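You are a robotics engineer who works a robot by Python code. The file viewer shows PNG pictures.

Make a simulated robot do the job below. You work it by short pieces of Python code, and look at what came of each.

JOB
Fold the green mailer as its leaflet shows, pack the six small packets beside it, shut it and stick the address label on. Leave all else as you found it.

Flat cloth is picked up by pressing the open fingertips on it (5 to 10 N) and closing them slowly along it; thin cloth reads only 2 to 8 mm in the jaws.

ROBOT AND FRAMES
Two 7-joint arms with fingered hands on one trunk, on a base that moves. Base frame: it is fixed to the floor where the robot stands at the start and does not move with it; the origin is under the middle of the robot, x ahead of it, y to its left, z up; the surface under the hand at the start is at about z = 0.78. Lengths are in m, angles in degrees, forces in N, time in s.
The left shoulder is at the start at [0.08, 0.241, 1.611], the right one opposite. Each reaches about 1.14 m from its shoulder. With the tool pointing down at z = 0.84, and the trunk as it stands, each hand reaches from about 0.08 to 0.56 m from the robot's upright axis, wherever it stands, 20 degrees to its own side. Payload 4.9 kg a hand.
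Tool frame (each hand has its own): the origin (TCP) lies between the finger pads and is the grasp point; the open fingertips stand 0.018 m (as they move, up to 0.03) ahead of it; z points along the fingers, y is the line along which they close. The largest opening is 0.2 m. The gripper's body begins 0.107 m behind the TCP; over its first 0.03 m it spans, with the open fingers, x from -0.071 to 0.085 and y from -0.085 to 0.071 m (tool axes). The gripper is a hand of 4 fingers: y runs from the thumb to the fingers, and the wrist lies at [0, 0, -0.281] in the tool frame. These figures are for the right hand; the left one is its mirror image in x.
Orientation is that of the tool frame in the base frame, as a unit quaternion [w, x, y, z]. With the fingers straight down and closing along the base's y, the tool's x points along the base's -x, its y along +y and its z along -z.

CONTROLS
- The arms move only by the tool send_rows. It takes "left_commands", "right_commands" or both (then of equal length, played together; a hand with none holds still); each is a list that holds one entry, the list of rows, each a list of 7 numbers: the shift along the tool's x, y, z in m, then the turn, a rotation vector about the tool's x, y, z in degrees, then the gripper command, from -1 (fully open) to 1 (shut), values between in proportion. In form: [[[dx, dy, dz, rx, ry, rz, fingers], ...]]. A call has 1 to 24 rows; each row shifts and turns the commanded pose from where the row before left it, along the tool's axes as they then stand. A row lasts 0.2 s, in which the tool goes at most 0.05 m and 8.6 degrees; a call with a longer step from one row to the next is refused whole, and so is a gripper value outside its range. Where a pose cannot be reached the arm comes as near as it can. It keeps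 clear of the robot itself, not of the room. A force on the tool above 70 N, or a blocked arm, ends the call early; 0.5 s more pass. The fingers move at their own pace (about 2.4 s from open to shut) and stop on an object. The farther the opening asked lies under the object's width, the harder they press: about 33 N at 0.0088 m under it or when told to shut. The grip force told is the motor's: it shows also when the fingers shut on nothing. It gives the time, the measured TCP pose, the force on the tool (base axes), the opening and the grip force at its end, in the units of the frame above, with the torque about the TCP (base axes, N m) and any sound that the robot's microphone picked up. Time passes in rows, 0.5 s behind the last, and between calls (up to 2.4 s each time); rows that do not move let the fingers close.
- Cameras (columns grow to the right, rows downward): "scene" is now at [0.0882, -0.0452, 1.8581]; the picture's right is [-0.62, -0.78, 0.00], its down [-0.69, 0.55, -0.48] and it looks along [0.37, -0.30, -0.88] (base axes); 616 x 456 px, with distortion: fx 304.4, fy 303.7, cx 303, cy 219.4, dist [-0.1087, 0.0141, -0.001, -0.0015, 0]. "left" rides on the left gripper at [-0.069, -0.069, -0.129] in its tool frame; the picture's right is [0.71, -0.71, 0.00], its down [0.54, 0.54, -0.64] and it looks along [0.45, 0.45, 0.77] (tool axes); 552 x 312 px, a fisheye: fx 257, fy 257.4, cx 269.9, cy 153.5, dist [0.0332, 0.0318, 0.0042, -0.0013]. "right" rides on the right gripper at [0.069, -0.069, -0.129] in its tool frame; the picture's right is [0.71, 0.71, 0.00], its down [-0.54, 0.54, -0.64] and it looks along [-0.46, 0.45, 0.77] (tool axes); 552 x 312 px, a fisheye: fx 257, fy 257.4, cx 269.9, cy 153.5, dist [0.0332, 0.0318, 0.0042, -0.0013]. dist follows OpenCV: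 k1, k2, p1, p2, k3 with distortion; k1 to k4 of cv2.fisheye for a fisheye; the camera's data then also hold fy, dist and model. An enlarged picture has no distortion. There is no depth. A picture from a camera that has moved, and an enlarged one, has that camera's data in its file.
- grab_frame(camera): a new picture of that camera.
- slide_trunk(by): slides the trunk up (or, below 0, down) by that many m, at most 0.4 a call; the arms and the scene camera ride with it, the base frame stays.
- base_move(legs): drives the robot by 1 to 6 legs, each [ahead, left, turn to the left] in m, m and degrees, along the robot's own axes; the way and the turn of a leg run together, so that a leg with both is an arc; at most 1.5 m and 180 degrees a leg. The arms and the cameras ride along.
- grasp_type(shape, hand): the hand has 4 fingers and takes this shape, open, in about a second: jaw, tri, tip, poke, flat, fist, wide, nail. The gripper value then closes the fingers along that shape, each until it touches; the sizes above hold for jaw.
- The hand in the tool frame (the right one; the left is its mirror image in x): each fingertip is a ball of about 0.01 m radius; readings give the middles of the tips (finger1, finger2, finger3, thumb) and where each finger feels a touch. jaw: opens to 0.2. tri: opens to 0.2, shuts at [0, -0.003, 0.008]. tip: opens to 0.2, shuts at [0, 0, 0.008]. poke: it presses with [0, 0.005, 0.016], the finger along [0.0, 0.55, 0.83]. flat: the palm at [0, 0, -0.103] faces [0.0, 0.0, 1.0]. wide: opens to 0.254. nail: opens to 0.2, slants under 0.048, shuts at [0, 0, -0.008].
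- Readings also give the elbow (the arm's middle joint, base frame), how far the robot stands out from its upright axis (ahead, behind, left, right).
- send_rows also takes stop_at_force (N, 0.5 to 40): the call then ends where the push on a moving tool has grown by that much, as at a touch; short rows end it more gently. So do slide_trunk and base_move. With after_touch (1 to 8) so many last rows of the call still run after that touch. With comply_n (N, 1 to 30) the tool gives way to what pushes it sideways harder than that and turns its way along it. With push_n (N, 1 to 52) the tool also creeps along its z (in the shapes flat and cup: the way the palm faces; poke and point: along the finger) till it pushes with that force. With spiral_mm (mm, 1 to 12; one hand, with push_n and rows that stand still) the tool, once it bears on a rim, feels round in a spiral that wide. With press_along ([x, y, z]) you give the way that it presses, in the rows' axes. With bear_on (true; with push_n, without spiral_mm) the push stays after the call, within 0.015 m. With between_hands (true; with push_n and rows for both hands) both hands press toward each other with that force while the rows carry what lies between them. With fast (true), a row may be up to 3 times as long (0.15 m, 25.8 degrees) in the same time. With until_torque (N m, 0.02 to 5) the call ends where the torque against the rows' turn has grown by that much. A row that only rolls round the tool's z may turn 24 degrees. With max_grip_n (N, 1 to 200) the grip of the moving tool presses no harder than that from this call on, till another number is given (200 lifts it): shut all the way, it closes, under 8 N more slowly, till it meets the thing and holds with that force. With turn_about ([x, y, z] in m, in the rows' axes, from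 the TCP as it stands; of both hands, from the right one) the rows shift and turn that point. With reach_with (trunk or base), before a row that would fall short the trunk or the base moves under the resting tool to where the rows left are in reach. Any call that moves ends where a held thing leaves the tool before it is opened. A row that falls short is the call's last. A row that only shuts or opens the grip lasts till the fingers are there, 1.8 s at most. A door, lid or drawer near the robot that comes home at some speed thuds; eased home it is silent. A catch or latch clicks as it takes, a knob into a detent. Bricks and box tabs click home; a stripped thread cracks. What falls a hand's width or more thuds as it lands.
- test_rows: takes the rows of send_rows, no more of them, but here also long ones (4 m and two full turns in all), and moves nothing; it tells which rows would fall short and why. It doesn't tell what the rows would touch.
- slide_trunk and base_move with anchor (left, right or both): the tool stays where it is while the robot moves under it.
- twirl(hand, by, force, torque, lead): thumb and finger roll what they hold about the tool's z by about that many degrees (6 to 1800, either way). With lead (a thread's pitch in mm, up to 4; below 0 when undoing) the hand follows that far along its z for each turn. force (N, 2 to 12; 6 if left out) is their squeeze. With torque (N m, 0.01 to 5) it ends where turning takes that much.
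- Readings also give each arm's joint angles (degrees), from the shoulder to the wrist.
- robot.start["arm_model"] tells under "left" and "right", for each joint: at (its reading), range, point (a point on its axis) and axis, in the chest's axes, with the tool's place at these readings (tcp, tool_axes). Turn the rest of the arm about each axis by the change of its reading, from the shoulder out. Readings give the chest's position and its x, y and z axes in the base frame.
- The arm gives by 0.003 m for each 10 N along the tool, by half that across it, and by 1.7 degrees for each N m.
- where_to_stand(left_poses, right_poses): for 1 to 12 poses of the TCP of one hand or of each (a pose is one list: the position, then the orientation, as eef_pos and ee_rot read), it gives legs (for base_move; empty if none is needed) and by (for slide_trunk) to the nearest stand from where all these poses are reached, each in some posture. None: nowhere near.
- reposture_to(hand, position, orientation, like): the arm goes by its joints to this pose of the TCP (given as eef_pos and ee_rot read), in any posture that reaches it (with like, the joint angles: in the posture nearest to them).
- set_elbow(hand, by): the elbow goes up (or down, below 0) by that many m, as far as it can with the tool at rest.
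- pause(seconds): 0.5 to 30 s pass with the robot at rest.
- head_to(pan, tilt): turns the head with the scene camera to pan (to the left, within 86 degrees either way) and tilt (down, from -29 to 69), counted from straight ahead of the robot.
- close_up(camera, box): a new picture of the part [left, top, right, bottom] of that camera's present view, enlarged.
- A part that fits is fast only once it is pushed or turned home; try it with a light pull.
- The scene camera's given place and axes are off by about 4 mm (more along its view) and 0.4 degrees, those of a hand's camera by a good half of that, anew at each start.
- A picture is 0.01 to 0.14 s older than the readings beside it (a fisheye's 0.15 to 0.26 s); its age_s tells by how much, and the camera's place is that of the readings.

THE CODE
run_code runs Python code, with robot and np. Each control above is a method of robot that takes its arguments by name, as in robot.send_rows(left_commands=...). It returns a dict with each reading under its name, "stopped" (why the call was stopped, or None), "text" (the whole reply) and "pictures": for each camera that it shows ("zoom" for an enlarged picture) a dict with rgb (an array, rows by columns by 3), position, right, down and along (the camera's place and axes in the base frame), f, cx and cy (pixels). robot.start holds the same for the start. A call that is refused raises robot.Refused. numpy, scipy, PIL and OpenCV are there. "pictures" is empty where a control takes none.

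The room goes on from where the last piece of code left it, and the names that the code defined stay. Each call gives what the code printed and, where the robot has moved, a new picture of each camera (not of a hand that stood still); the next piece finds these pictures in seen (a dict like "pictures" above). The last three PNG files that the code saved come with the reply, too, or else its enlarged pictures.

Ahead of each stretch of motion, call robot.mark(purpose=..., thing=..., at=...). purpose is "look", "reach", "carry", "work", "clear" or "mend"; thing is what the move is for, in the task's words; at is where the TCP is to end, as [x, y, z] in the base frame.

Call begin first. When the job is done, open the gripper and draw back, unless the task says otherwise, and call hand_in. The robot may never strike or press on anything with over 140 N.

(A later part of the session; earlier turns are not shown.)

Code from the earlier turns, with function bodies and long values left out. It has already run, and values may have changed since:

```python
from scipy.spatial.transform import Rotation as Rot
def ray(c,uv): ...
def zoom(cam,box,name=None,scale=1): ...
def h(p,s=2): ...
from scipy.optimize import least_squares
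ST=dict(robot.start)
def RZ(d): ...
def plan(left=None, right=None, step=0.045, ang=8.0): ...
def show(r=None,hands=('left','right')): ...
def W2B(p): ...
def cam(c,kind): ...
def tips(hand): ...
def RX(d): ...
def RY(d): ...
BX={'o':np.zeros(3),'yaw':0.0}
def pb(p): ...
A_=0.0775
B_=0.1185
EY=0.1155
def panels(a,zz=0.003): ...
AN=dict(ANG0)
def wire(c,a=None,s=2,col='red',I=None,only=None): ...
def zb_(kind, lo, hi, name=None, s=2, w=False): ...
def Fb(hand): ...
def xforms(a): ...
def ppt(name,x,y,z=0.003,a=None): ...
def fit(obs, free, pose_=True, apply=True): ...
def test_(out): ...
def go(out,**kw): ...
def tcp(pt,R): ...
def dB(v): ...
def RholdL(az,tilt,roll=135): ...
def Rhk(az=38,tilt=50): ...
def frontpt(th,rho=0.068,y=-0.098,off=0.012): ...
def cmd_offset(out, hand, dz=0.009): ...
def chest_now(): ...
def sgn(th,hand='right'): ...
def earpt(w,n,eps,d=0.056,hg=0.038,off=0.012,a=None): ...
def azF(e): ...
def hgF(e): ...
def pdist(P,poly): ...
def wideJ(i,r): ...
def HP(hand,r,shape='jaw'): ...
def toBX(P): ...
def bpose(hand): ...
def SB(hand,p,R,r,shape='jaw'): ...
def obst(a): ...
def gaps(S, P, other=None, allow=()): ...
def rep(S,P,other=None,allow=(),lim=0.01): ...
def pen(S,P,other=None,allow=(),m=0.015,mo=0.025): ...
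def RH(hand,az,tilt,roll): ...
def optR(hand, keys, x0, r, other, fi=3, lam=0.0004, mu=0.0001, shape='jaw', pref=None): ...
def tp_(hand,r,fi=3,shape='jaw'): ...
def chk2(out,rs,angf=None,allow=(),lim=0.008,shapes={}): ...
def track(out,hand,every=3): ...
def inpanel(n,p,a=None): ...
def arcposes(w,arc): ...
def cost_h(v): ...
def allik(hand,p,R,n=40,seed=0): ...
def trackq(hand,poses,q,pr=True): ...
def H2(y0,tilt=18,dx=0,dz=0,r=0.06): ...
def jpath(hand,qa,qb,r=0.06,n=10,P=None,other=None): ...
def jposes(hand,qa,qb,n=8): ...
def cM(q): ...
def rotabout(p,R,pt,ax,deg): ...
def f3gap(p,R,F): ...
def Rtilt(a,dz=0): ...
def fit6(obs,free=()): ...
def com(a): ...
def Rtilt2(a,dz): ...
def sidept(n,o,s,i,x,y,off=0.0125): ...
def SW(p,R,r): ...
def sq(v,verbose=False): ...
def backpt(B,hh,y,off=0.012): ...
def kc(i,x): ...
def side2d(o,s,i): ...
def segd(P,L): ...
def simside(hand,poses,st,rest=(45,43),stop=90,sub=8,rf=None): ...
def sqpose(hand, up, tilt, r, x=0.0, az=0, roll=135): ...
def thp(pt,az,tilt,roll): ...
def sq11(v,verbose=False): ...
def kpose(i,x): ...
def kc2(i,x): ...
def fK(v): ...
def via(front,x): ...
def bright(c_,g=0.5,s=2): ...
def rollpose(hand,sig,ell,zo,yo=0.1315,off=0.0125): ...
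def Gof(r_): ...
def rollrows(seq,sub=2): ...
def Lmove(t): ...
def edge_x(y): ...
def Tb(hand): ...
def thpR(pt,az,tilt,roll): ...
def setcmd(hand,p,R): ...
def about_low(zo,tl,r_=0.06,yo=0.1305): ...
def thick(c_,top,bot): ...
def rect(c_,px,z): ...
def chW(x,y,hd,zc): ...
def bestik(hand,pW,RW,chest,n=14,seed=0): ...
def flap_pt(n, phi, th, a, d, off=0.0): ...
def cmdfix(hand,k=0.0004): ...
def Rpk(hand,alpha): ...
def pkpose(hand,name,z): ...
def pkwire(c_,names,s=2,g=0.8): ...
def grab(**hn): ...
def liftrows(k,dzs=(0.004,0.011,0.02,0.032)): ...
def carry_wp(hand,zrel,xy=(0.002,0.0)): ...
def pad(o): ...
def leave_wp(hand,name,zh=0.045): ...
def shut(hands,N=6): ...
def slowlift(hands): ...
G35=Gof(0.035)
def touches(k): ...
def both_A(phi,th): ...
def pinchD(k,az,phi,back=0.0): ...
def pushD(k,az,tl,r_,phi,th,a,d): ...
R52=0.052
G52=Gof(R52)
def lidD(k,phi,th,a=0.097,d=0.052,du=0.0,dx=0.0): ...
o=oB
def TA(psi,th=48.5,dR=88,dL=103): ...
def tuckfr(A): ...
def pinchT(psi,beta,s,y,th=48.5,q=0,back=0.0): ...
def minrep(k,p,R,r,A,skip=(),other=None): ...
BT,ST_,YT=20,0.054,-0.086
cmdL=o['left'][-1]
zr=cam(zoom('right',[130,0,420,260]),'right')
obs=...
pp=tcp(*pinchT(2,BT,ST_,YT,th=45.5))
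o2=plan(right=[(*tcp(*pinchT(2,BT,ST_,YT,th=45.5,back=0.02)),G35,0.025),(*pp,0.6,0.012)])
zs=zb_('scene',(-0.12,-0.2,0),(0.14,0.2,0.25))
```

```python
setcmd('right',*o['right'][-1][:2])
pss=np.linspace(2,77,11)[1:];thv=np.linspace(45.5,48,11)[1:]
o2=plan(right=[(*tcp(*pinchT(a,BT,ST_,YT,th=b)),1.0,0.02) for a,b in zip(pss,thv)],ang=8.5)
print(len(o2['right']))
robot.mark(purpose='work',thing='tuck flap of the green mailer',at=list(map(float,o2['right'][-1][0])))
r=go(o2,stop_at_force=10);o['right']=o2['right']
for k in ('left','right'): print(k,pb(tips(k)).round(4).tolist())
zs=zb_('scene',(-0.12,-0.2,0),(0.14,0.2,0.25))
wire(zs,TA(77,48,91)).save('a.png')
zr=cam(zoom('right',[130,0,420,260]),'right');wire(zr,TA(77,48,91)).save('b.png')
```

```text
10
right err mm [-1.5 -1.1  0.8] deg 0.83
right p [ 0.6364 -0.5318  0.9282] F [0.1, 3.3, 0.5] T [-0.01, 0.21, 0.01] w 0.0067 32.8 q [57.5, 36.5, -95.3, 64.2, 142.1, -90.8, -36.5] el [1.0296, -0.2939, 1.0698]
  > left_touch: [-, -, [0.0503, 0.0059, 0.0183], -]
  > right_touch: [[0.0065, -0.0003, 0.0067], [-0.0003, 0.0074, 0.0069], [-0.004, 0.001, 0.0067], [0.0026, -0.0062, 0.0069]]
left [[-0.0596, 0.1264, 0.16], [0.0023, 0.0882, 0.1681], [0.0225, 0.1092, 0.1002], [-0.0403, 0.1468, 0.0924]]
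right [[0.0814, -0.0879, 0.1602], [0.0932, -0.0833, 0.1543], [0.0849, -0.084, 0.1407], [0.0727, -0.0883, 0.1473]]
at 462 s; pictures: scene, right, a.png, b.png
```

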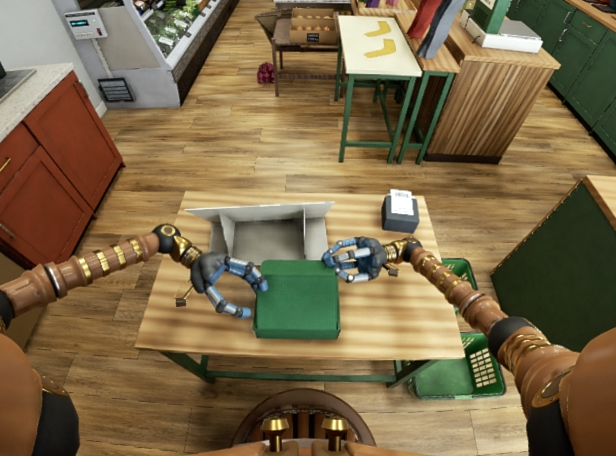

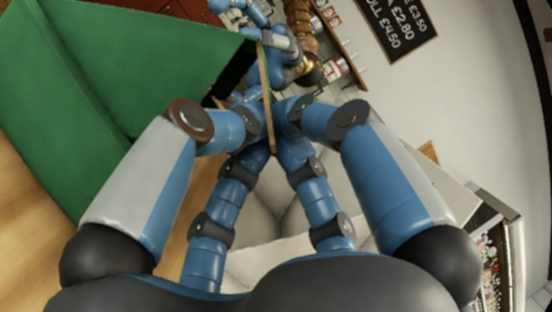

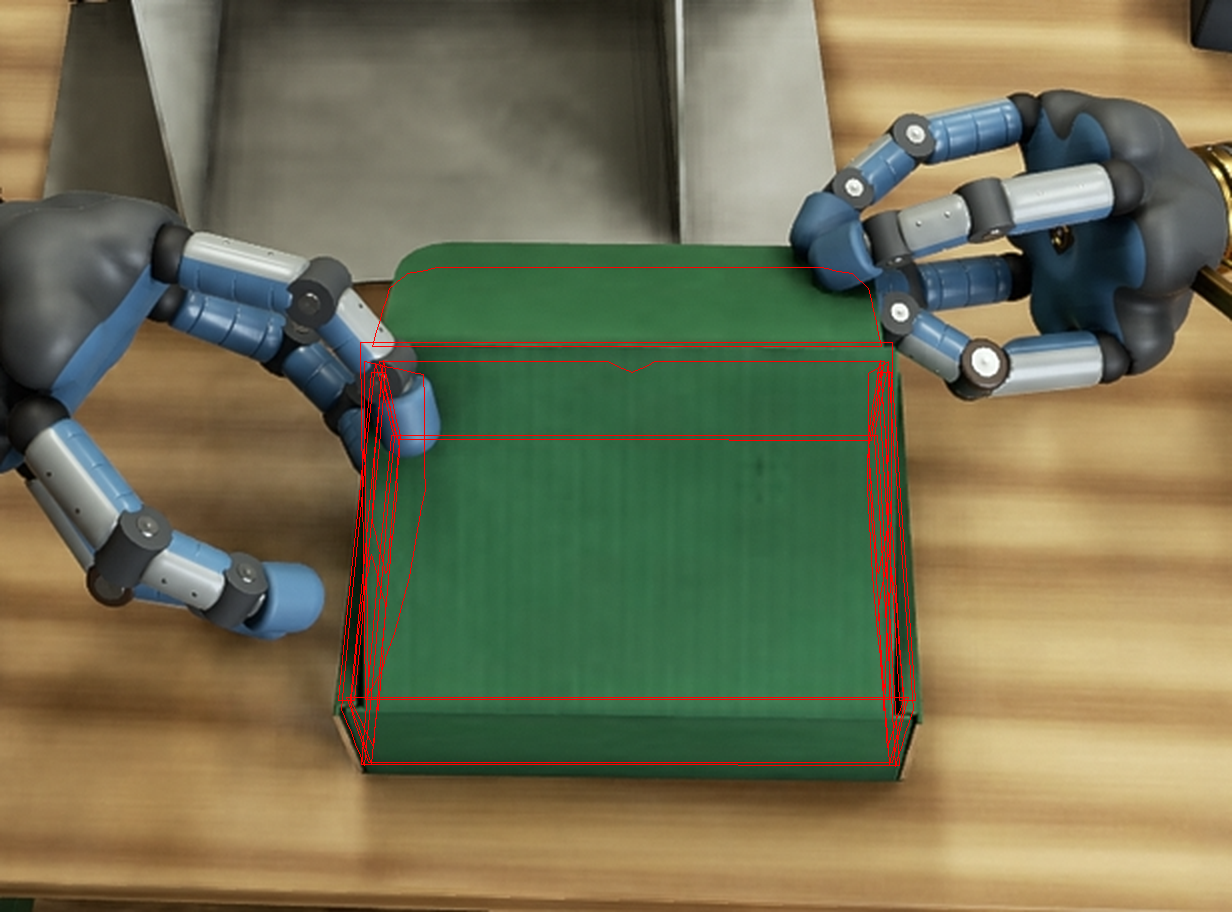

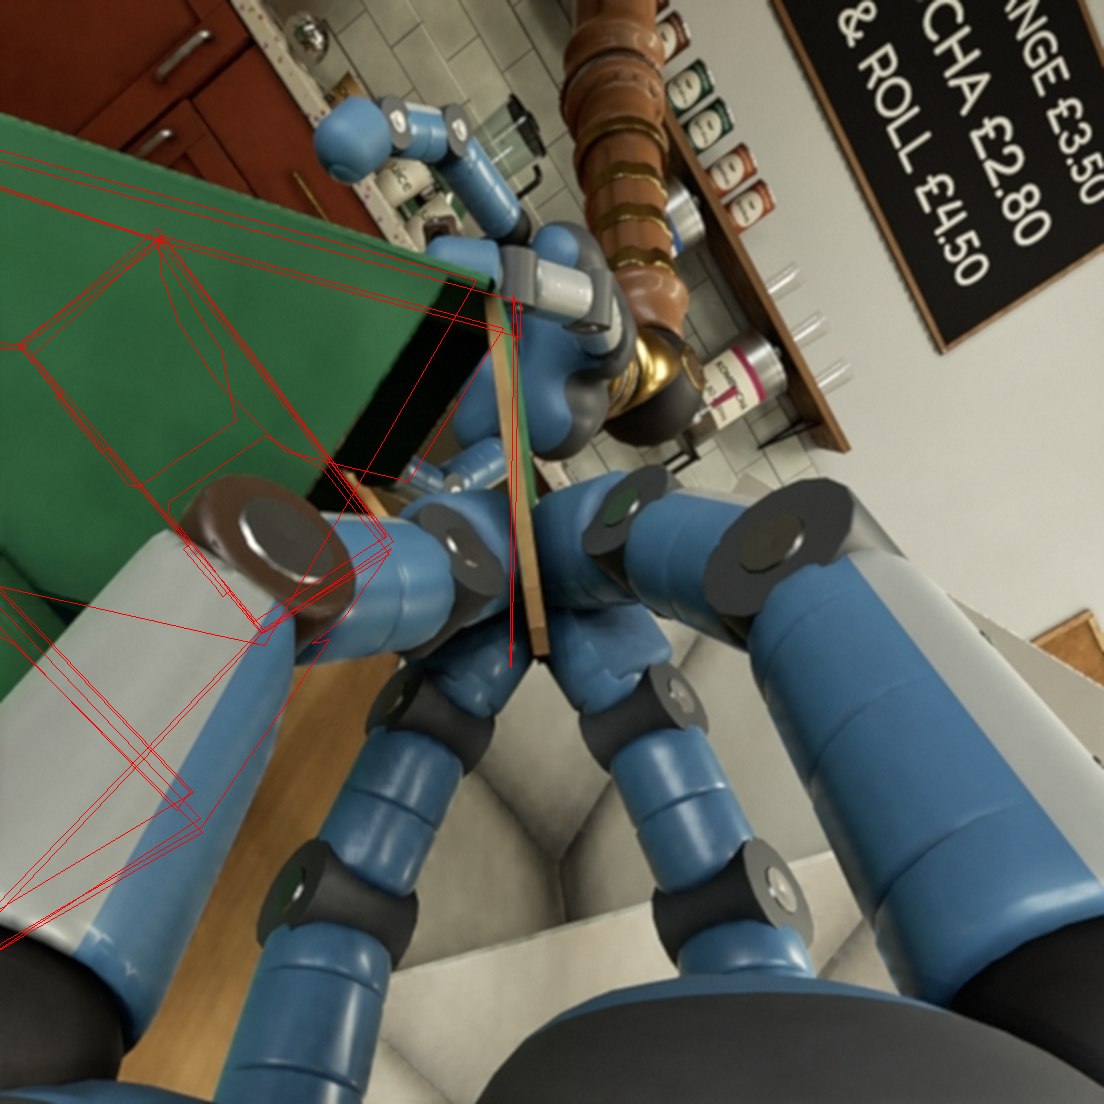

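```python
AN.update(TA(70,48,91))
obs=[(zr,h((490,286)),'lid',(-0.3055,-0.1077,0.0015)),(zr,h((540,657)),'tuck',(-0.372,-0.097,0.0015)),(zr,h((452,279)),'dR',(-0.298,-0.1077,0.0015)),
(zs,h((440,242)),'tuck',(-0.3778,0.084,0.0)),(zs,h((364,711)),'lid',(-0.156,0.1077,0.0)),(zs,h((893,715)),'lid',(-0.156,-0.1077,0.0)),(zs,h((363,774)),'B',(-A_,EY,0.0)),(zs,h((898,780)),'B',(-A_,-EY,0.0))]
fit(obs,['B','lid','tuck'])
wire(zs).save('a.png')
zl=cam(zoom('left',[160,0,450,260]),'left');wire(zl).save('b.png')
print(AN['lid']+AN['B']-90,tuckfr(AN),Fb('right'),Tb('right'),Fb('left'))
```

```text
pose [ 0.0014  0.0063 -1.5385] {'B': 91.8, 'lid': 47.9, 'tuck': 66.7} res mm [1.  1.9 0.8 1.8 0.2 1.  1.9 2.2]
49.64146178065454 (array([0.0389, 0.    , 0.1768]), array([ 0.8959, -0.    , -0.4443]), array([ 0.4443, -0.    ,  0.8959])) [ 1.1643 -3.0894  0.5   ] [ 0.0892 -0.1904  0.01  ] [-0.011  1.077  0.1  ]
at 462 s; pictures: a.png, b.png
```

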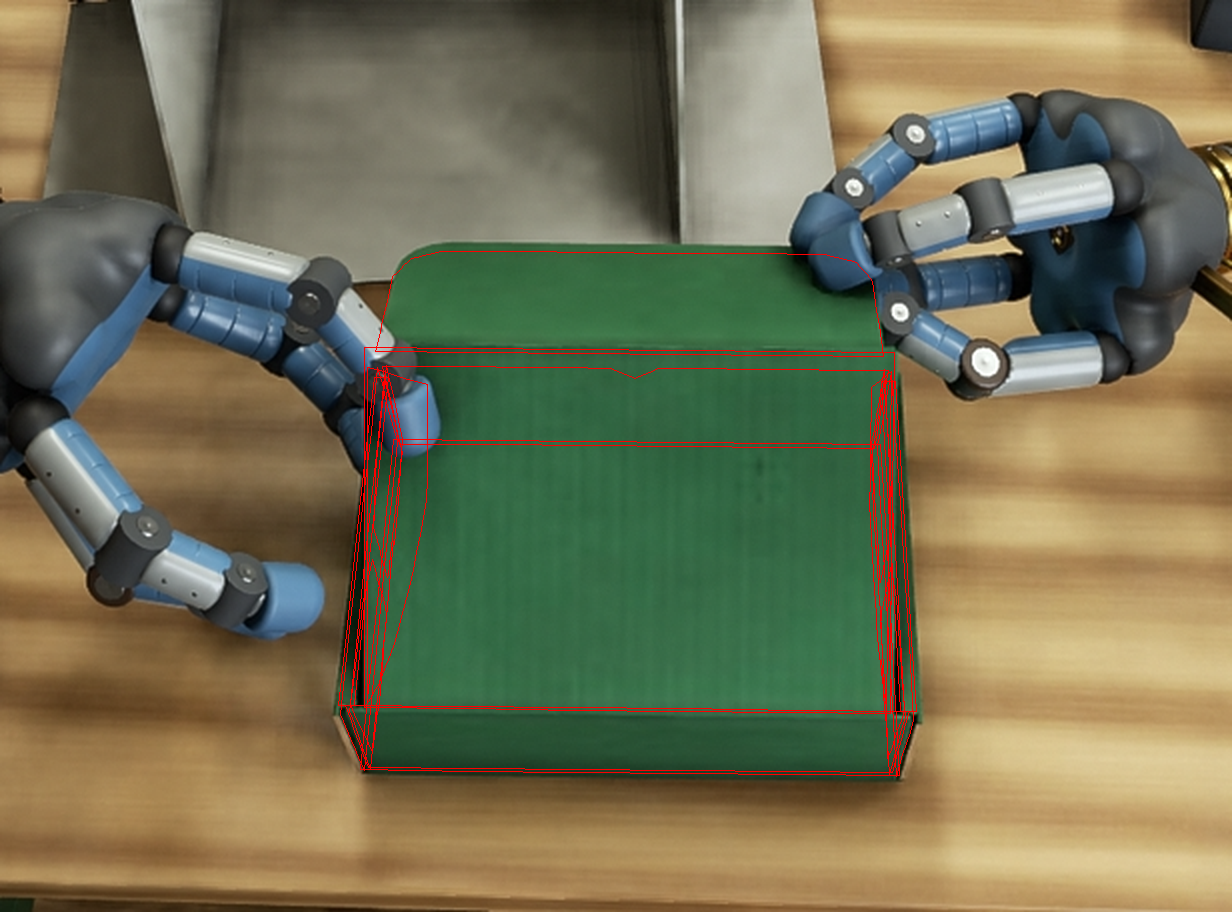

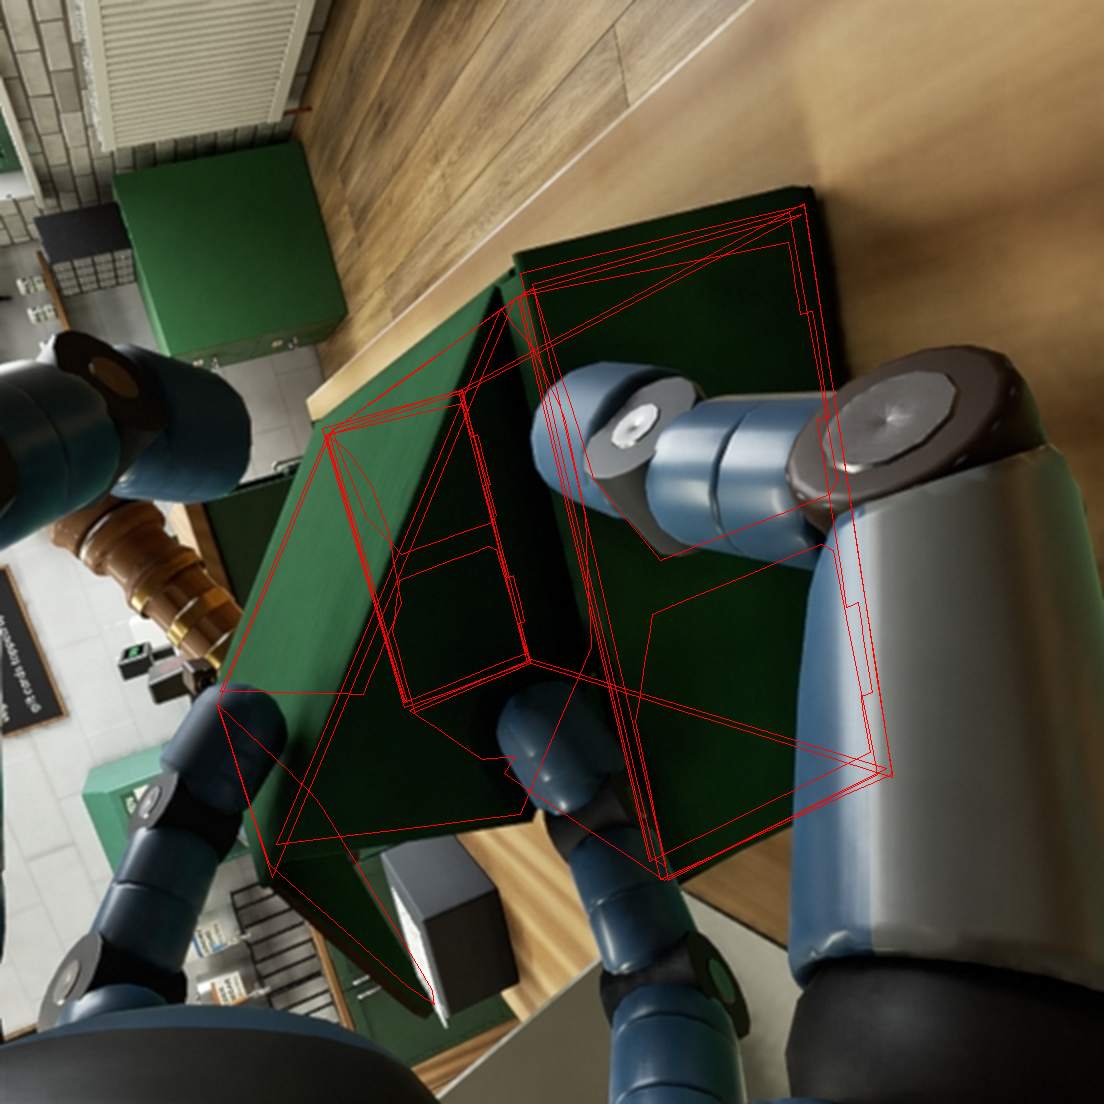

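```python
P1=np.array([-0.0915,0.085,0.066])
def sqz(psi,th,s=0.045,tau=40,back=0.0,y=0.085):
    Hh,u,n=tuckfr(TA(psi,th));P3=Hh+u*s+n*0.012+[0,y,0];Q=np.array([P1[0],y,P1[2]])
    e=P3-Q;r=np.linalg.norm(e)/2;e/=2*r;w=np.array([-e[2],0,e[0]]);t=np.radians(tau)
    zt=-np.cos(t)*w-np.sin(t)*np.array([0,1.,0]);R=np.c_[e,np.cross(zt,e),zt]
    return (P3+Q)/2-zt*(0.008+back),R,r
for tau in (35,40,45):
    print('tau',tau)
    for ps,th in((67,49.6),(85,50),(108,52),(108,62),(108,70),(105,74)):
        p,R,r_=sqz(ps,th,tau=tau);S=SB('left',p,R,r_)
        print(ps,th,round(r_,4),round(Gof(r_),3),rep(S,obst(TA(ps,th,91,91)),SB('right',*bpose('right'),0.0155),lim=0.012))
trackq('left',[tcp(*sqz(a,b)[:2]) for a,b in((67,49.6),(85,50),(108,52),(108,62),(108,70))],np.array(ST['left_joint angles'],float));
for ps,th in((108,56),(108,60),(108,64),(108,68),(108,72),(102,64),(102,66)): print(ps,th,ppt('tuck',-0.3778,0,0.0,TA(ps,th)).round(4))
print(panels(AN)['F'][1])
```

```text
tau 35
67 49.6 0.1015 -0.831 {'B': (3, 'f1'), 'lid': (8, 'f1'), 'tuck': (-1, 'f3')}
85 50 0.096 -0.72 {'B': (3, 'f1'), 'lid': (8, 'f1'), 'tuck': (-1, 'f3')}
108 52 0.0873 -0.546 {'B': (3, 'f1'), 'lid': (5, 'f3'), 'tuck': (-2, 'f3'), 'dL': (8, 'f3')}
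108 62 0.0866 -0.532 {'B': (3, 'f1'), 'lid': (5, 'f3'), 'tuck': (-2, 'f3'), 'dL': (7, 'f3')}
108 70 0.0859 -0.517 {'F': (-5, 'f3'), 'B': (3, 'f1'), 'lid': (5, 'f3'), 'tuck': (-2, 'f3'), 'dL': (7, 'f3')}
105 74 0.0866 -0.533 {'F': (-12, 'f3'), 'B': (3, 'f1'), 'lid': (5, 'f1'), 'tuck': (-1, 'f3'), 'eFL': (12, 'f3'), 'sL': (8, 'f3'), 'iL': (8, 'f3'), 'dL': (9, 'f3'), 'table': (10, 'th')}
tau 40
67 49.6 0.1015 -0.831 {'B': (3, 'f1'), 'lid': (8, 'f1'), 'tuck': (-1, 'f3')}
85 50 0.096 -0.72 {'B': (3, 'f1'), 'lid': (8, 'f1'), 'tuck': (-1, 'f3')}
108 52 0.0873 -0.546 {'B': (3, 'f1'), 'lid': (7, 'f3'), 'tuck': (-2, 'f3'), 'dL': (7, 'f3')}
108 62 0.0866 -0.532 {'B': (3, 'f1'), 'lid': (7, 'f1'), 'tuck': (-2, 'f3'), 'dL': (7, 'f3')}
108 70 0.0859 -0.517 {'F': (-5, 'f3'), 'B': (3, 'f1'), 'lid': (6, 'f1'), 'tuck': (-2, 'f3'), 'oL': (11, 'f1'), 'sL': (11, 'f1'), 'iL': (11, 'f1'), 'dL': (7, 'f3'), 'table': (10, 'th')}
105 74 0.0866 -0.533 {'F': (-12, 'f3'), 'B': (3, 'f1'), 'lid': (5, 'f1'), 'tuck': (-1, 'f3'), 'eFL': (10, 'f3'), 'eBL': (11, 'f1'), 'oL': (10, 'f3'), 'sL': (7, 'f3'), 'iL': (7, 'f3'), 'dL': (9, 'f3'), 'table': (4, 'th')}
tau 45
67 49.6 0.1015 -0.831 {'B': (3, 'f1'), 'lid': (8, 'f1'), 'tuck': (-1, 'f3')}
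85 50 0.096 -0.72 {'B': (3, 'f1'), 'lid': (8, 'f1'), 'tuck': (-1, 'f3')}
108 52 0.0873 -0.546 {'B': (3, 'f1'), 'lid': (8, 'f1'), 'tuck': (-1, 'f3'), 'dL': (7, 'f3')}
108 62 0.0866 -0.532 {'B': (3, 'f1'), 'lid': (7, 'f1'), 'tuck': (-2, 'f3'), 'oL': (11, 'f1'), 'sL': (12, 'f1'), 'iL': (12, 'f1'), 'dL': (7, 'f3')}
108 70 0.0859 -0.517 {'F': (-5, 'f3'), 'B': (3, 'f1'), 'lid': (6, 'f1'), 'tuck': (-2, 'f3'), 'eBL': (11, 'f1'), 'oL': (10, 'f1'), 'sL': (10, 'f1'), 'iL': (10, 'f1'), 'dL': (6, 'f3'), 'table': (4, 'th')}
105 74 0.0866 -0.533 {'F': (-12, 'f3'), 'B': (3, 'f1'), 'lid': (5, 'f1'), 'tuck': (-1, 'f3'), 'eFL': (9, 'f3'), 'eBL': (10, 'f1'), 'oL': (8, 'f3'), 'sL': (5, 'f3'), 'iL': (5, 'f3'), 'dL': (8, 'f3'), 'table': (-1, 'th')}
[ 107.   49. -137.  132.   49.  -46.  -66.] 0.0 0.0 el [-0.43  0.53  0.33]
[ 105.   49. -136.  131.   51.  -48.  -65.] 0.0 0.0 el [-0.43  0.53  0.33]
[ 104.   48. -134.  130.   53.  -50.  -63.] 0.0 0.0 el [-0.42  0.53  0.33]
[  98.   47. -129.  126.   59.  -57.  -60.] 0.0 0.0 el [-0.38  0.53  0.32]
[  94.   46. -125.  122.   64.  -62.  -58.] 0.0 0.0 el [-0.36  0.53  0.32]
108 56 [0.0703 0.     0.0945]
108 60 [0.0709 0.     0.0843]
108 64 [0.0709 0.     0.0741]
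108 68 [0.0701 0.     0.0639]
108 72 [0.0686 0.     0.0539]
102 64 [0.0783 0.     0.0757]
102 66 [0.078  0.     0.0704]
[0.0794 0.1155 0.079 ]
at 462 s; pictures: none, as the robot has not moved
```

```python
P1[0]=-0.0905;SS,TAU=0.043,38
setcmd('left',*cmdL[:2])
p0,R0=bpose('left');p1,R1,_=sqz(67,49.6,SS,TAU,back=0.035);p2,R2,r2=sqz(67,49.6,SS,TAU,back=0.0)
def slerp(Ra,Rb_,t): return Ra@Rot.from_rotvec(Rot.from_matrix(Ra.T@Rb_).as_rotvec()*t).as_matrix()
print(p0,p1,np.degrees(Rot.from_matrix(R0.T@R1).magnitude()))
o2=plan(left=[(*tcp(p0+[0.0,0.028,0.016],slerp(R0,R1,0.12)),-0.3,0.02),(*tcp(p1+[0,0.018,0.004],slerp(R0,R1,0.88)),-1,0.02),(*tcp(p1,R1),-1,0.02),(*tcp(p2,R2),-1,0.015)])
n=len(o2['left']);print(n)
for lag in (0,3):
    print('lag',lag);chk2(o2,{'left':lambda i:float(np.clip(0.052+0.008*(i+1-lag),0.052,0.11)),'right':0.0155},angf=lambda i:TA(67,49.6,91,100 if i==0 else 90),lim=0.008)
print(test_(o2)['text'][:200])
oo=[(*tcp(*sqz(a,b,SS,TAU)[:2]),-0.5) for a,b in((85,50),(108,52),(108,60),(108,68))]
print(test_({'left':o2['left']+oo})['text'][:200])
```

```text
[-0.0114  0.126   0.1338] [-0.0212  0.1115  0.1463] 70.79549219533322
14
lag 0
13 [('left', {'tuck': (7, 'f3')})]
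lag 3
13 [('left', {'tuck': (7, 'f3')})]
every row is in reach
left fingertips at the last pose, as now bent (base frame): [[0.697, -0.746, 0.87], [0.687, -0.697, 0.923], [0.615, -0.712, 0.923], [0.626, -0.761, 0.869]]
every row is in reach
left fingertips at the last pose, as now bent (base frame): [[0.705, -0.749, 0.851], [0.679, -0.694, 0.89], [0.611, -0.711, 0.868], [0.638, -0.766, 0.828]]
at 462 s; pictures: scene
```

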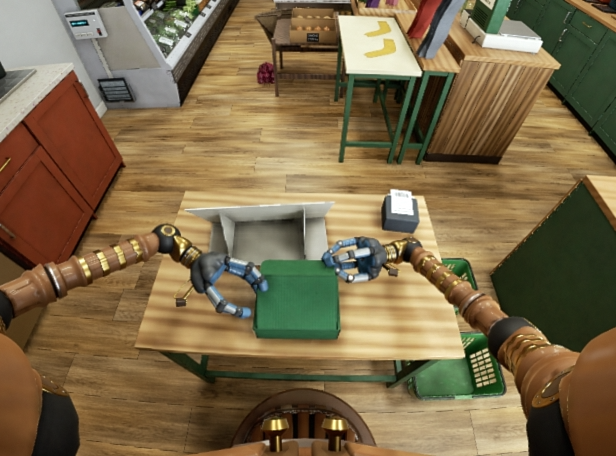

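```python
o2['left'][0]=(*o2['left'][0][:2],G52)
robot.mark(purpose='reach',thing='tuck flap of the green mailer',at=list(map(float,o2['left'][-1][0])))
r=go(o2);o['left']=o2['left']
for k in ('left','right'): print(k,pb(tips(k)).round(4).tolist())
zs=zb_('scene',(-0.12,-0.2,0),(0.14,0.2,0.25))
wire(zs).save('a.png')
cl=cam(robot.grab_frame(camera='left')['pictures']['left'],'left');wire(cl).save('b.png')
```

```text
left err mm [ 2.2  1.  -1.4] deg 0.46
left p [ 0.6588 -0.7341  0.9012] F [0.1, 0.5, 0.5] T [0.0, 0.0, 0.03] w 0.199 0.0 q [93.2, 59.2, -138.5, 133.5, 34.0, -36.6, -43.1] el [0.7975, -1.3305, 1.1746]
  > right_touch: [[0.0064, -0.0012, 0.0066], [-0.0013, 0.007, 0.0075], [-0.004, 0.0012, 0.0068], [0.0015, -0.0062, 0.0075]]
left [[-0.1004, 0.083, 0.0594], [-0.0397, -0.0038, 0.1734], [0.089, 0.0821, 0.1717], [0.0297, 0.1705, 0.0581]]
right [[0.0855, -0.0853, 0.161], [0.0973, -0.0807, 0.1552], [0.0891, -0.0815, 0.1416], [0.0769, -0.0859, 0.1482]]
at 466 s; pictures: scene, left, a.png, b.png
```

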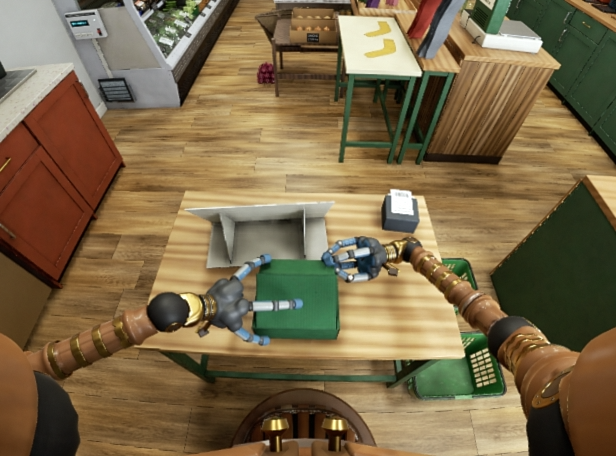

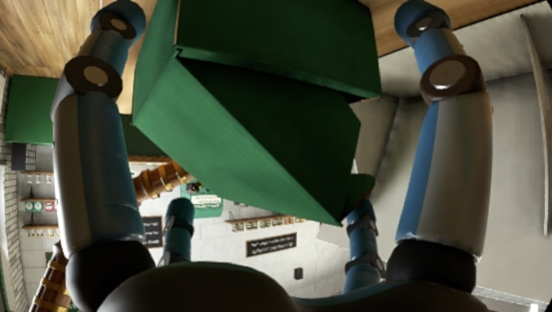

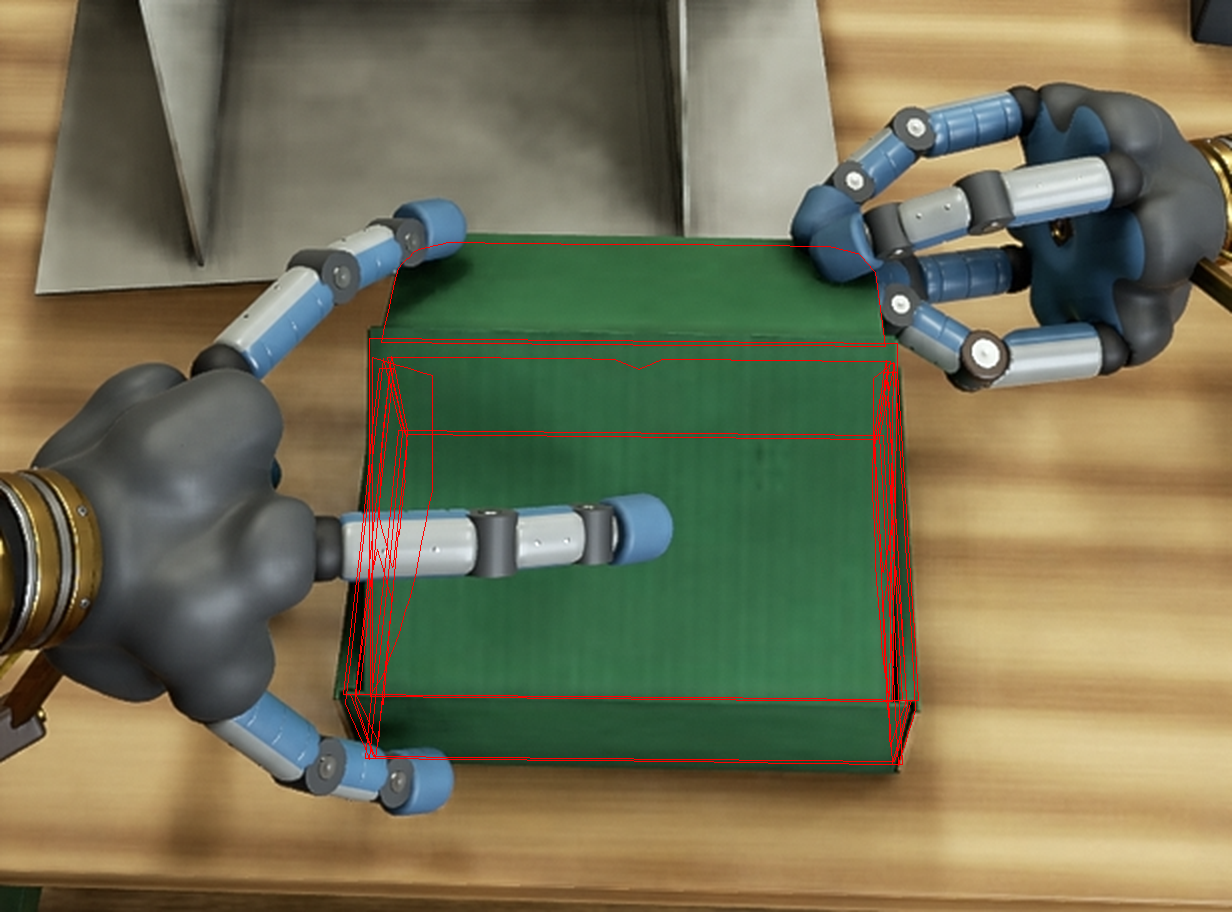

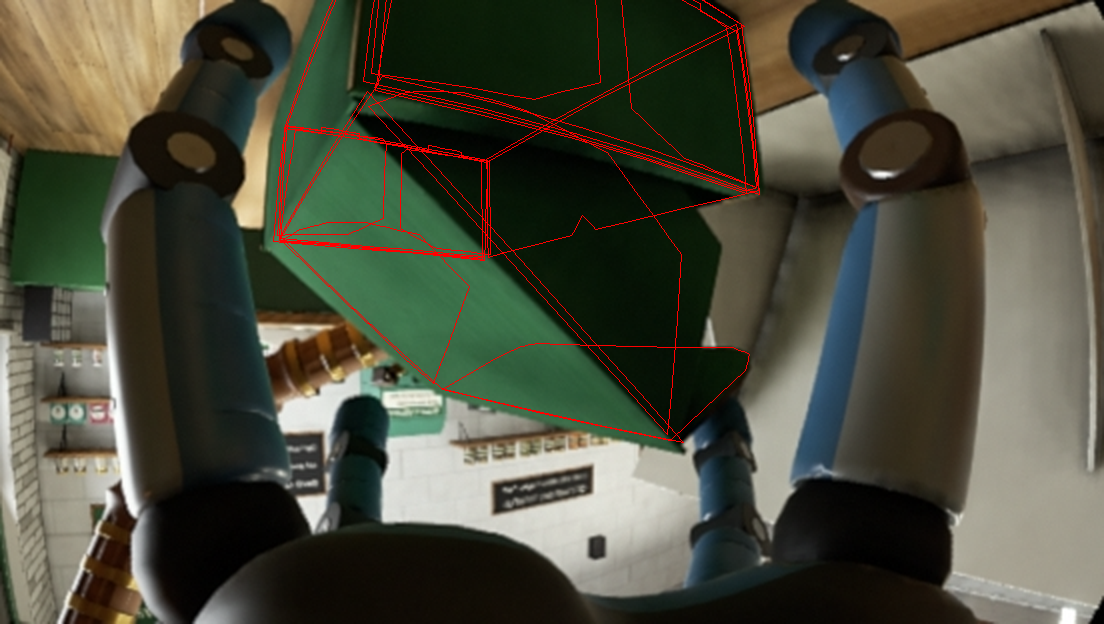

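```python
setcmd('left',*o['left'][-1][:2])
def sq(ps,th):
    p,R,r_=sqz(ps,th,SS,TAU);return (*tcp(p,R),Gof(r_))
rows=[sq(67,49.6),sq(67,49.6),sq(72,49.6),sq(77,49.6),sq(77,49.6)]
print([round(x[2],3) for x in rows])
rows[0]=(*rows[0][:2],-0.86)
o2={'left':rows}
robot.mark(purpose='work',thing='tuck flap of the green mailer',at=list(map(float,rows[-1][0])))
r=go(o2);o['left']=rows
show(r,('right',))
for k in ('left','right'): print(k,pb(tips(k)).round(4).tolist(),Fb(k),Tb(k))
zs=zb_('scene',(-0.12,-0.2,0),(0.14,0.2,0.25))
wire(zs,TA(77,49.6,91,91)).save('a.png')
cr=cam(robot.grab_frame(camera='right')['pictures']['right'],'right');wire(cr,TA(77,49.6,91,91)).save('b.png')
```

```text
[-0.811, -0.811, -0.784, -0.755, -0.755]
left err mm [ 2.2 -0.3 -2. ] deg 0.46
left p [ 0.6597 -0.7358  0.8969] F [-0.1, 1.5, 2.1] T [0.01, 0.1, -0.12] w 0.1756 0.0 q [92.6, 59.5, -138.1, 133.1, 35.4, -36.7, -42.6] el [0.7909, -1.3321, 1.177]
  > left_touch: [-, -, [0.093, -0.0013, 0.0108], -]
  > right_touch: [[0.0061, -0.002, 0.0065], [-0.0024, 0.0058, 0.0066], [-0.0061, 0.0003, 0.0069], [0.0017, -0.0068, 0.0074]]
right p [ 0.6363 -0.5328  0.9289] F [-0.8, -1.6, -0.1] T [0.0, 0.14, 0.02] w 0.007 33.5 q [57.2, 36.6, -95.2, 64.2, 142.2, -90.8, -36.2] el [1.0308, -0.2943, 1.0687]
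  > left_touch: [-, -, [0.093, -0.0013, 0.0108], -]
  > right_touch: [[0.0061, -0.002, 0.0065], [-0.0024, 0.0058, 0.0066], [-0.0061, 0.0003, 0.0069], [0.0017, -0.0068, 0.0074]]
left [[-0.0935, 0.084, 0.0639], [-0.0355, 0.0078, 0.1634], [0.08, 0.0845, 0.1618], [0.0228, 0.1613, 0.0582]] [ 0.6637 -1.3489  2.1   ] [ 0.0288 -0.0963 -0.12  ]
right [[0.086, -0.0862, 0.1603], [0.0967, -0.08, 0.153], [0.0865, -0.08, 0.1408], [0.0766, -0.086, 0.148]] [ 0.1304  1.7841 -0.1   ] [ 0.0533 -0.1295  0.02  ]
at 468 s; pictures: scene, left, a.png, b.png
```

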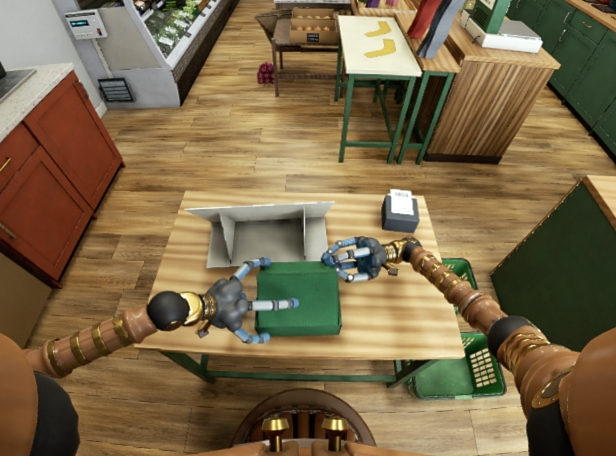

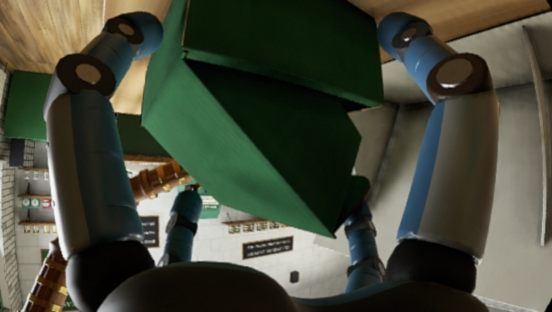

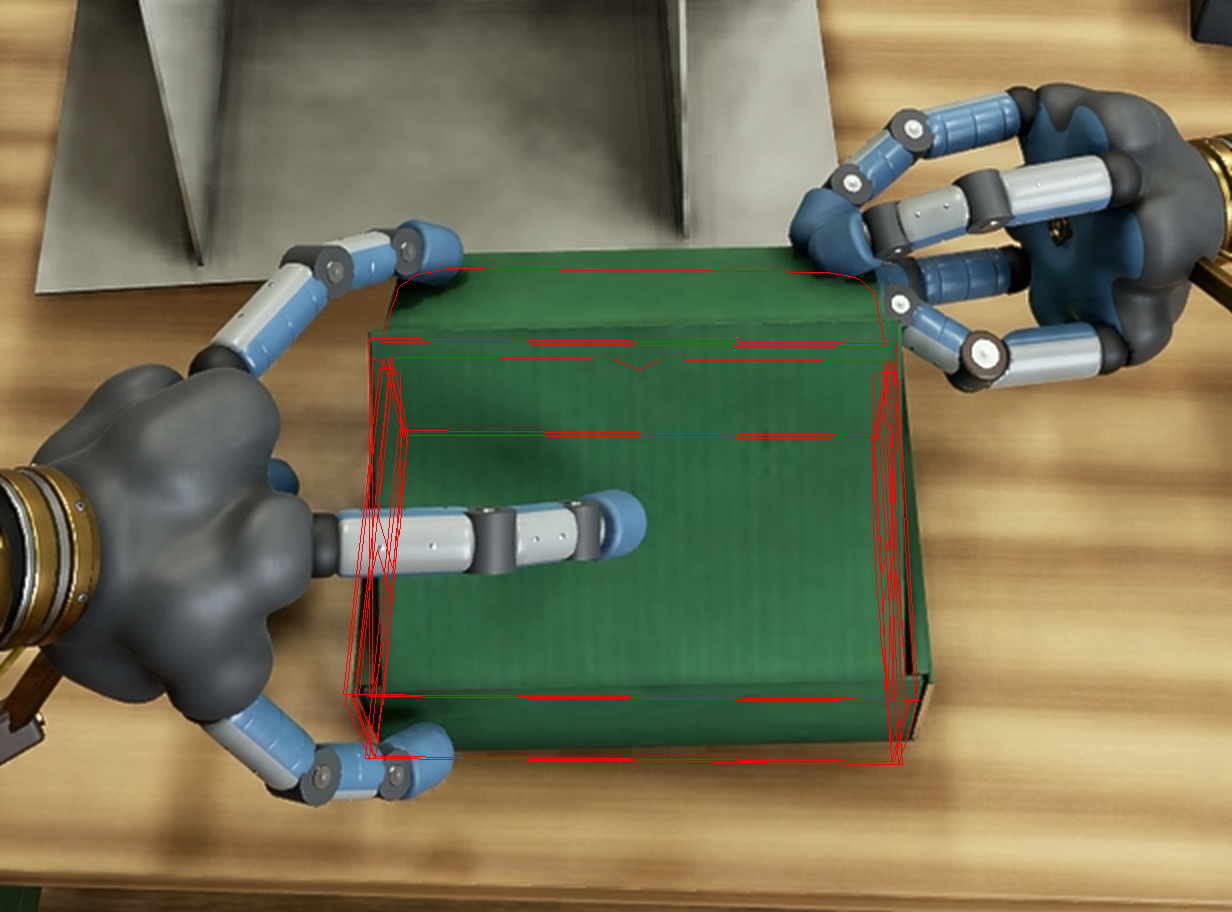

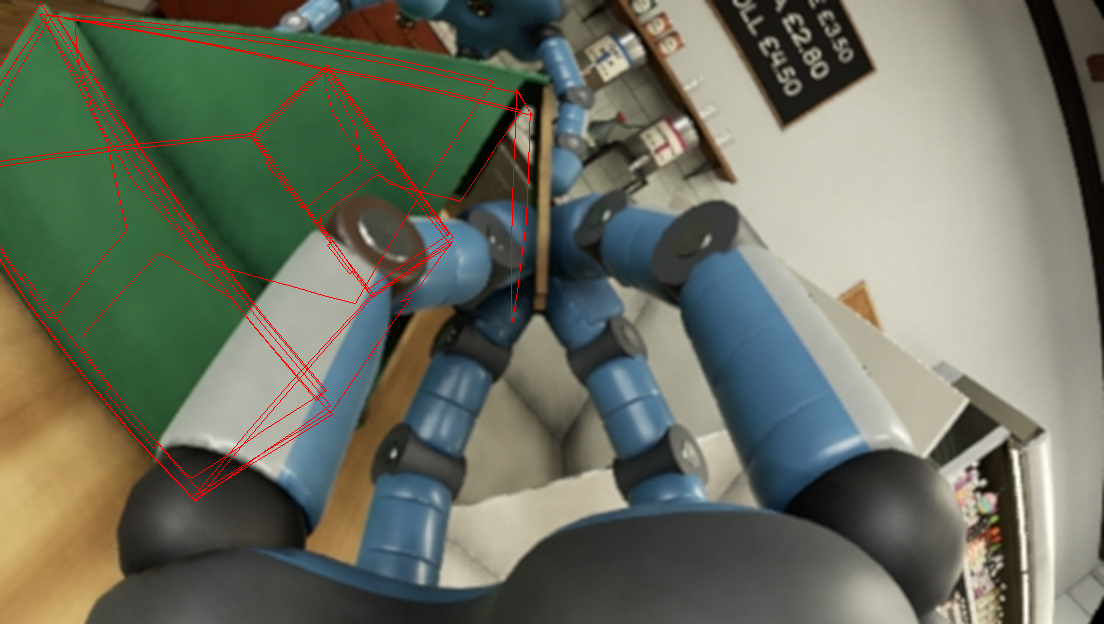

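```python
AN.update(TA(77,49.6,91,89))
zl=cam(zoom('left',[130,0,420,260]),'left')
obs=[(cr,h((545,80)),'lid',(-0.3055,-0.1077,0.0015)),(cr,h((538,310)),'tuck',(-0.372,-0.097,0.0015)),
(zs,h((369,333)),'lid',(-0.3055,0.1077,0.0)),(zs,h((377,686)),'lid',(-0.156,0.1077,0.0)),(zs,h((908,676)),'lid',(-0.156,-0.1077,0.0)),(zs,h((912,739)),'B',(-A_,-EY,0.0)),(zs,h((931,674)),'oR',(-A_,-0.198,0.0))]
fit(obs,['B','lid','tuck'])
wire(zs).save('a.png');wire(zl).save('b.png')
print(AN['lid']+AN['B']-90,tuckfr(AN))
for k in ('left','right'): print(k,pb(tips(k)).round(4).tolist())
```

```text
pose [ 0.0119  0.0027 -0.1746] {'B': 89.9, 'lid': 45.4, 'tuck': 82.9} res mm [2.7 1.1 1.6 2.3 2.1 3.2 1.2]
45.30053652108708 (array([0.0287, 0.    , 0.1852]), array([ 0.7856, -0.    , -0.6188]), array([ 0.6188, -0.    ,  0.7856]))
left [[-0.102, 0.0898, 0.0639], [-0.0458, 0.0121, 0.1634], [0.0714, 0.0861, 0.1618], [0.0161, 0.1642, 0.0582]]
right [[0.0733, -0.0847, 0.1603], [0.0843, -0.0788, 0.153], [0.0741, -0.0785, 0.1408], [0.0639, -0.0842, 0.148]]
at 468 s; pictures: a.png, b.png
```

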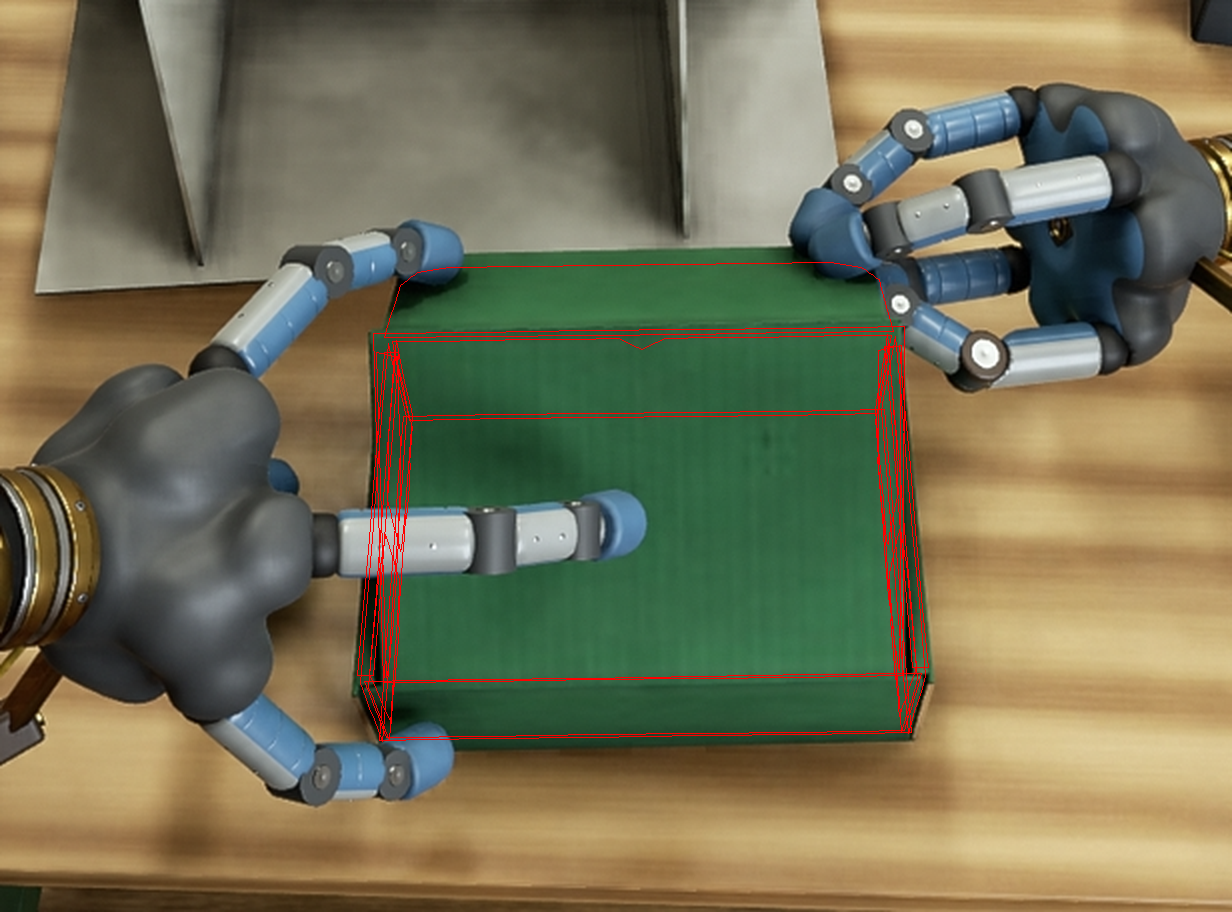

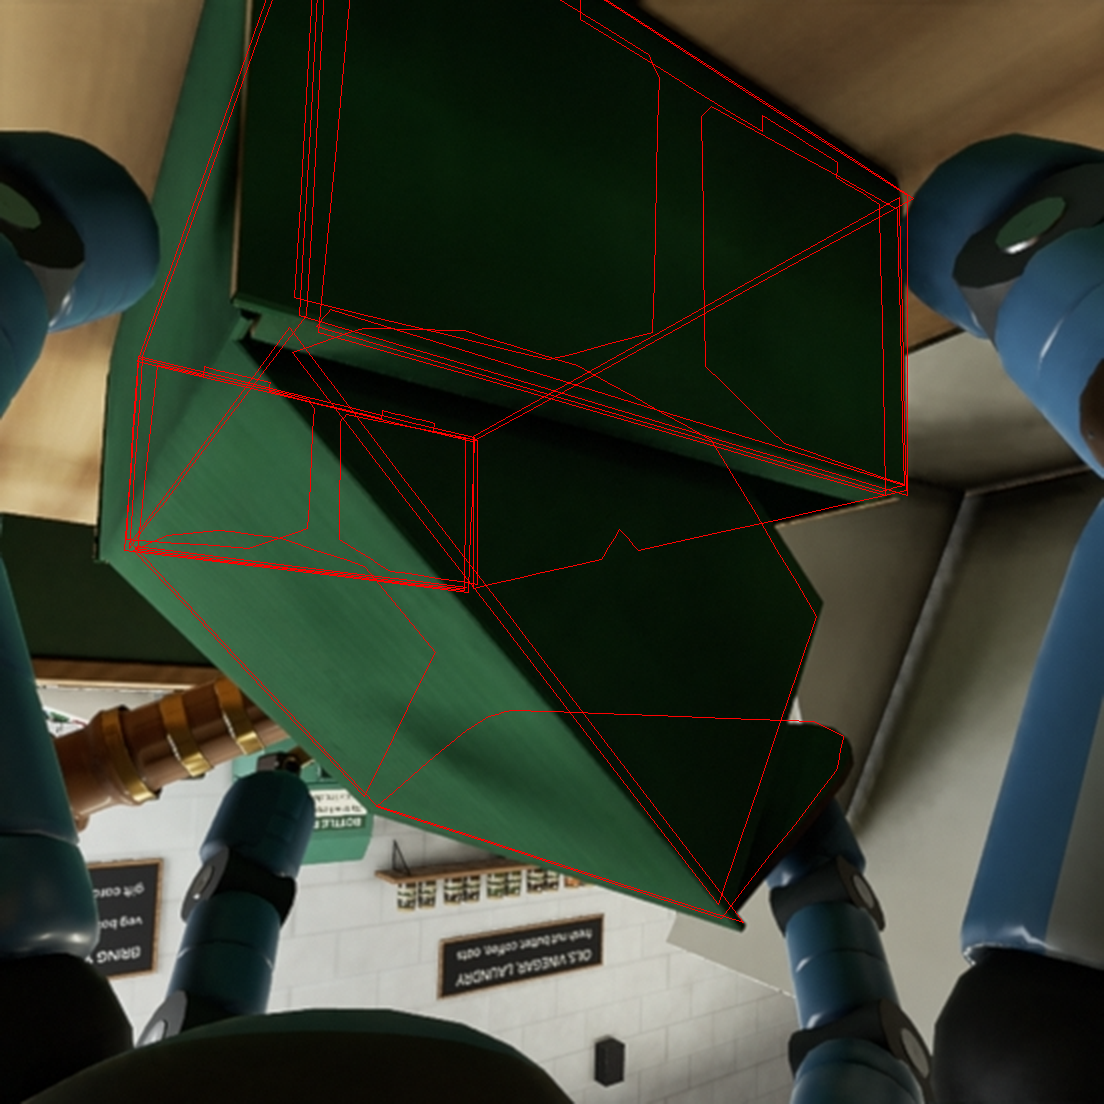

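```python
def fit6(obs,free):
    def M(v): return np.array([v[0],v[1],v[2]]),RZ(v[3])@RY(v[4])@RX(v[5])
    def f(v):
        a=dict(AN);a.update(zip(free,v[6:]));X=xforms(a);o_,R=M(v);res=[]
        for c,px,n,q in obs:
            P=W2B(o_+R@(X[n]@np.array([*q,1]))[:3]);d=ray(c,px)[0];w=P-c['position'];res+=list((w-d*(w@d))*1000)
        return np.r_[res,(v[6:]-[AN[k] for k in free])*0.01]
    s=least_squares(f,np.r_[BX['o'],BX['yaw'],0,0,[AN[k] for k in free]],x_scale=np.r_[[0.001]*3,[0.3]*3,[1]*len(free)])
    e=np.linalg.norm(f(s.x)[:3*len(obs)].reshape(-1,3),axis=1);o_,R=M(s.x)
    print('o',s.x[:3].round(4),'yaw,pitch,roll',s.x[3:6].round(1),dict(zip(free,np.round(s.x[6:],1).tolist())),'res',e.round(1))
    print('corner z',[(sx,sy,round((o_+R@np.array([sx*A_,sy*B_,0]))[2],4)) for sx in(1,-1) for sy in(1,-1)])
    a=dict(AN);a.update(zip(free,s.x[6:].tolist()));return o_,R,a
obs=[(cr,h((545,80)),'lid',(-0.3055,-0.1077,0.0015)),(cr,h((538,310)),'tuck',(-0.372,-0.097,0.0015)),(cr,h((75,22)),'lid',(-0.156,-0.1077,0.0)),
(zs,h((369,333)),'lid',(-0.3055,0.1077,0.0)),(zs,h((377,686)),'lid',(-0.156,0.1077,0.0)),(zs,h((908,676)),'lid',(-0.156,-0.1077,0.0)),(zs,h((912,739)),'B',(-A_,-EY,0.0)),(zs,h((931,674)),'oR',(-A_,-0.198,0.0)),
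(zl,h((236,297)),'oL',(-A_,0.198,0.0)),(zl,h((908,492)),'oL',(A_,0.198,0.0)),(zl,h((903,193)),'oL',(A_,B_,0.0)),(zl,h((235,342)),'lid',(-0.156,0.1077,0.0)),(zl,h((745,930)),'lid',(-0.3055,0.1077,0.0)),(zl,h((97,557)),'oR',(-A_,-0.198,0.0)),(zl,h((823,602)),'dL',(-0.2733,0.177,0.0)),(zl,h((850,745)),'tuck',(-0.372,0.097,0.0))]
o6,R6,a6=fit6(obs,['B','lid','tuck','dL'])
```

```text
o [0.0063 0.0027 0.0035] yaw,pitch,roll [ 0.4 -0.5 -0.5] {'B': 92.8, 'lid': 44.6, 'tuck': 81.7, 'dL': 89.5} res [4.2 1.4 1.1 2.3 3.6 1.7 3.  4.7 2.1 1.7 0.9 2.4 0.8 4.3 1.  1.6]
corner z [(1, 1, np.float64(0.0032)), (1, -1, np.float64(0.0053)), (-1, 1, np.float64(0.0018)), (-1, -1, np.float64(0.0039))]
at 468 s; pictures: none, as the robot has not moved
```

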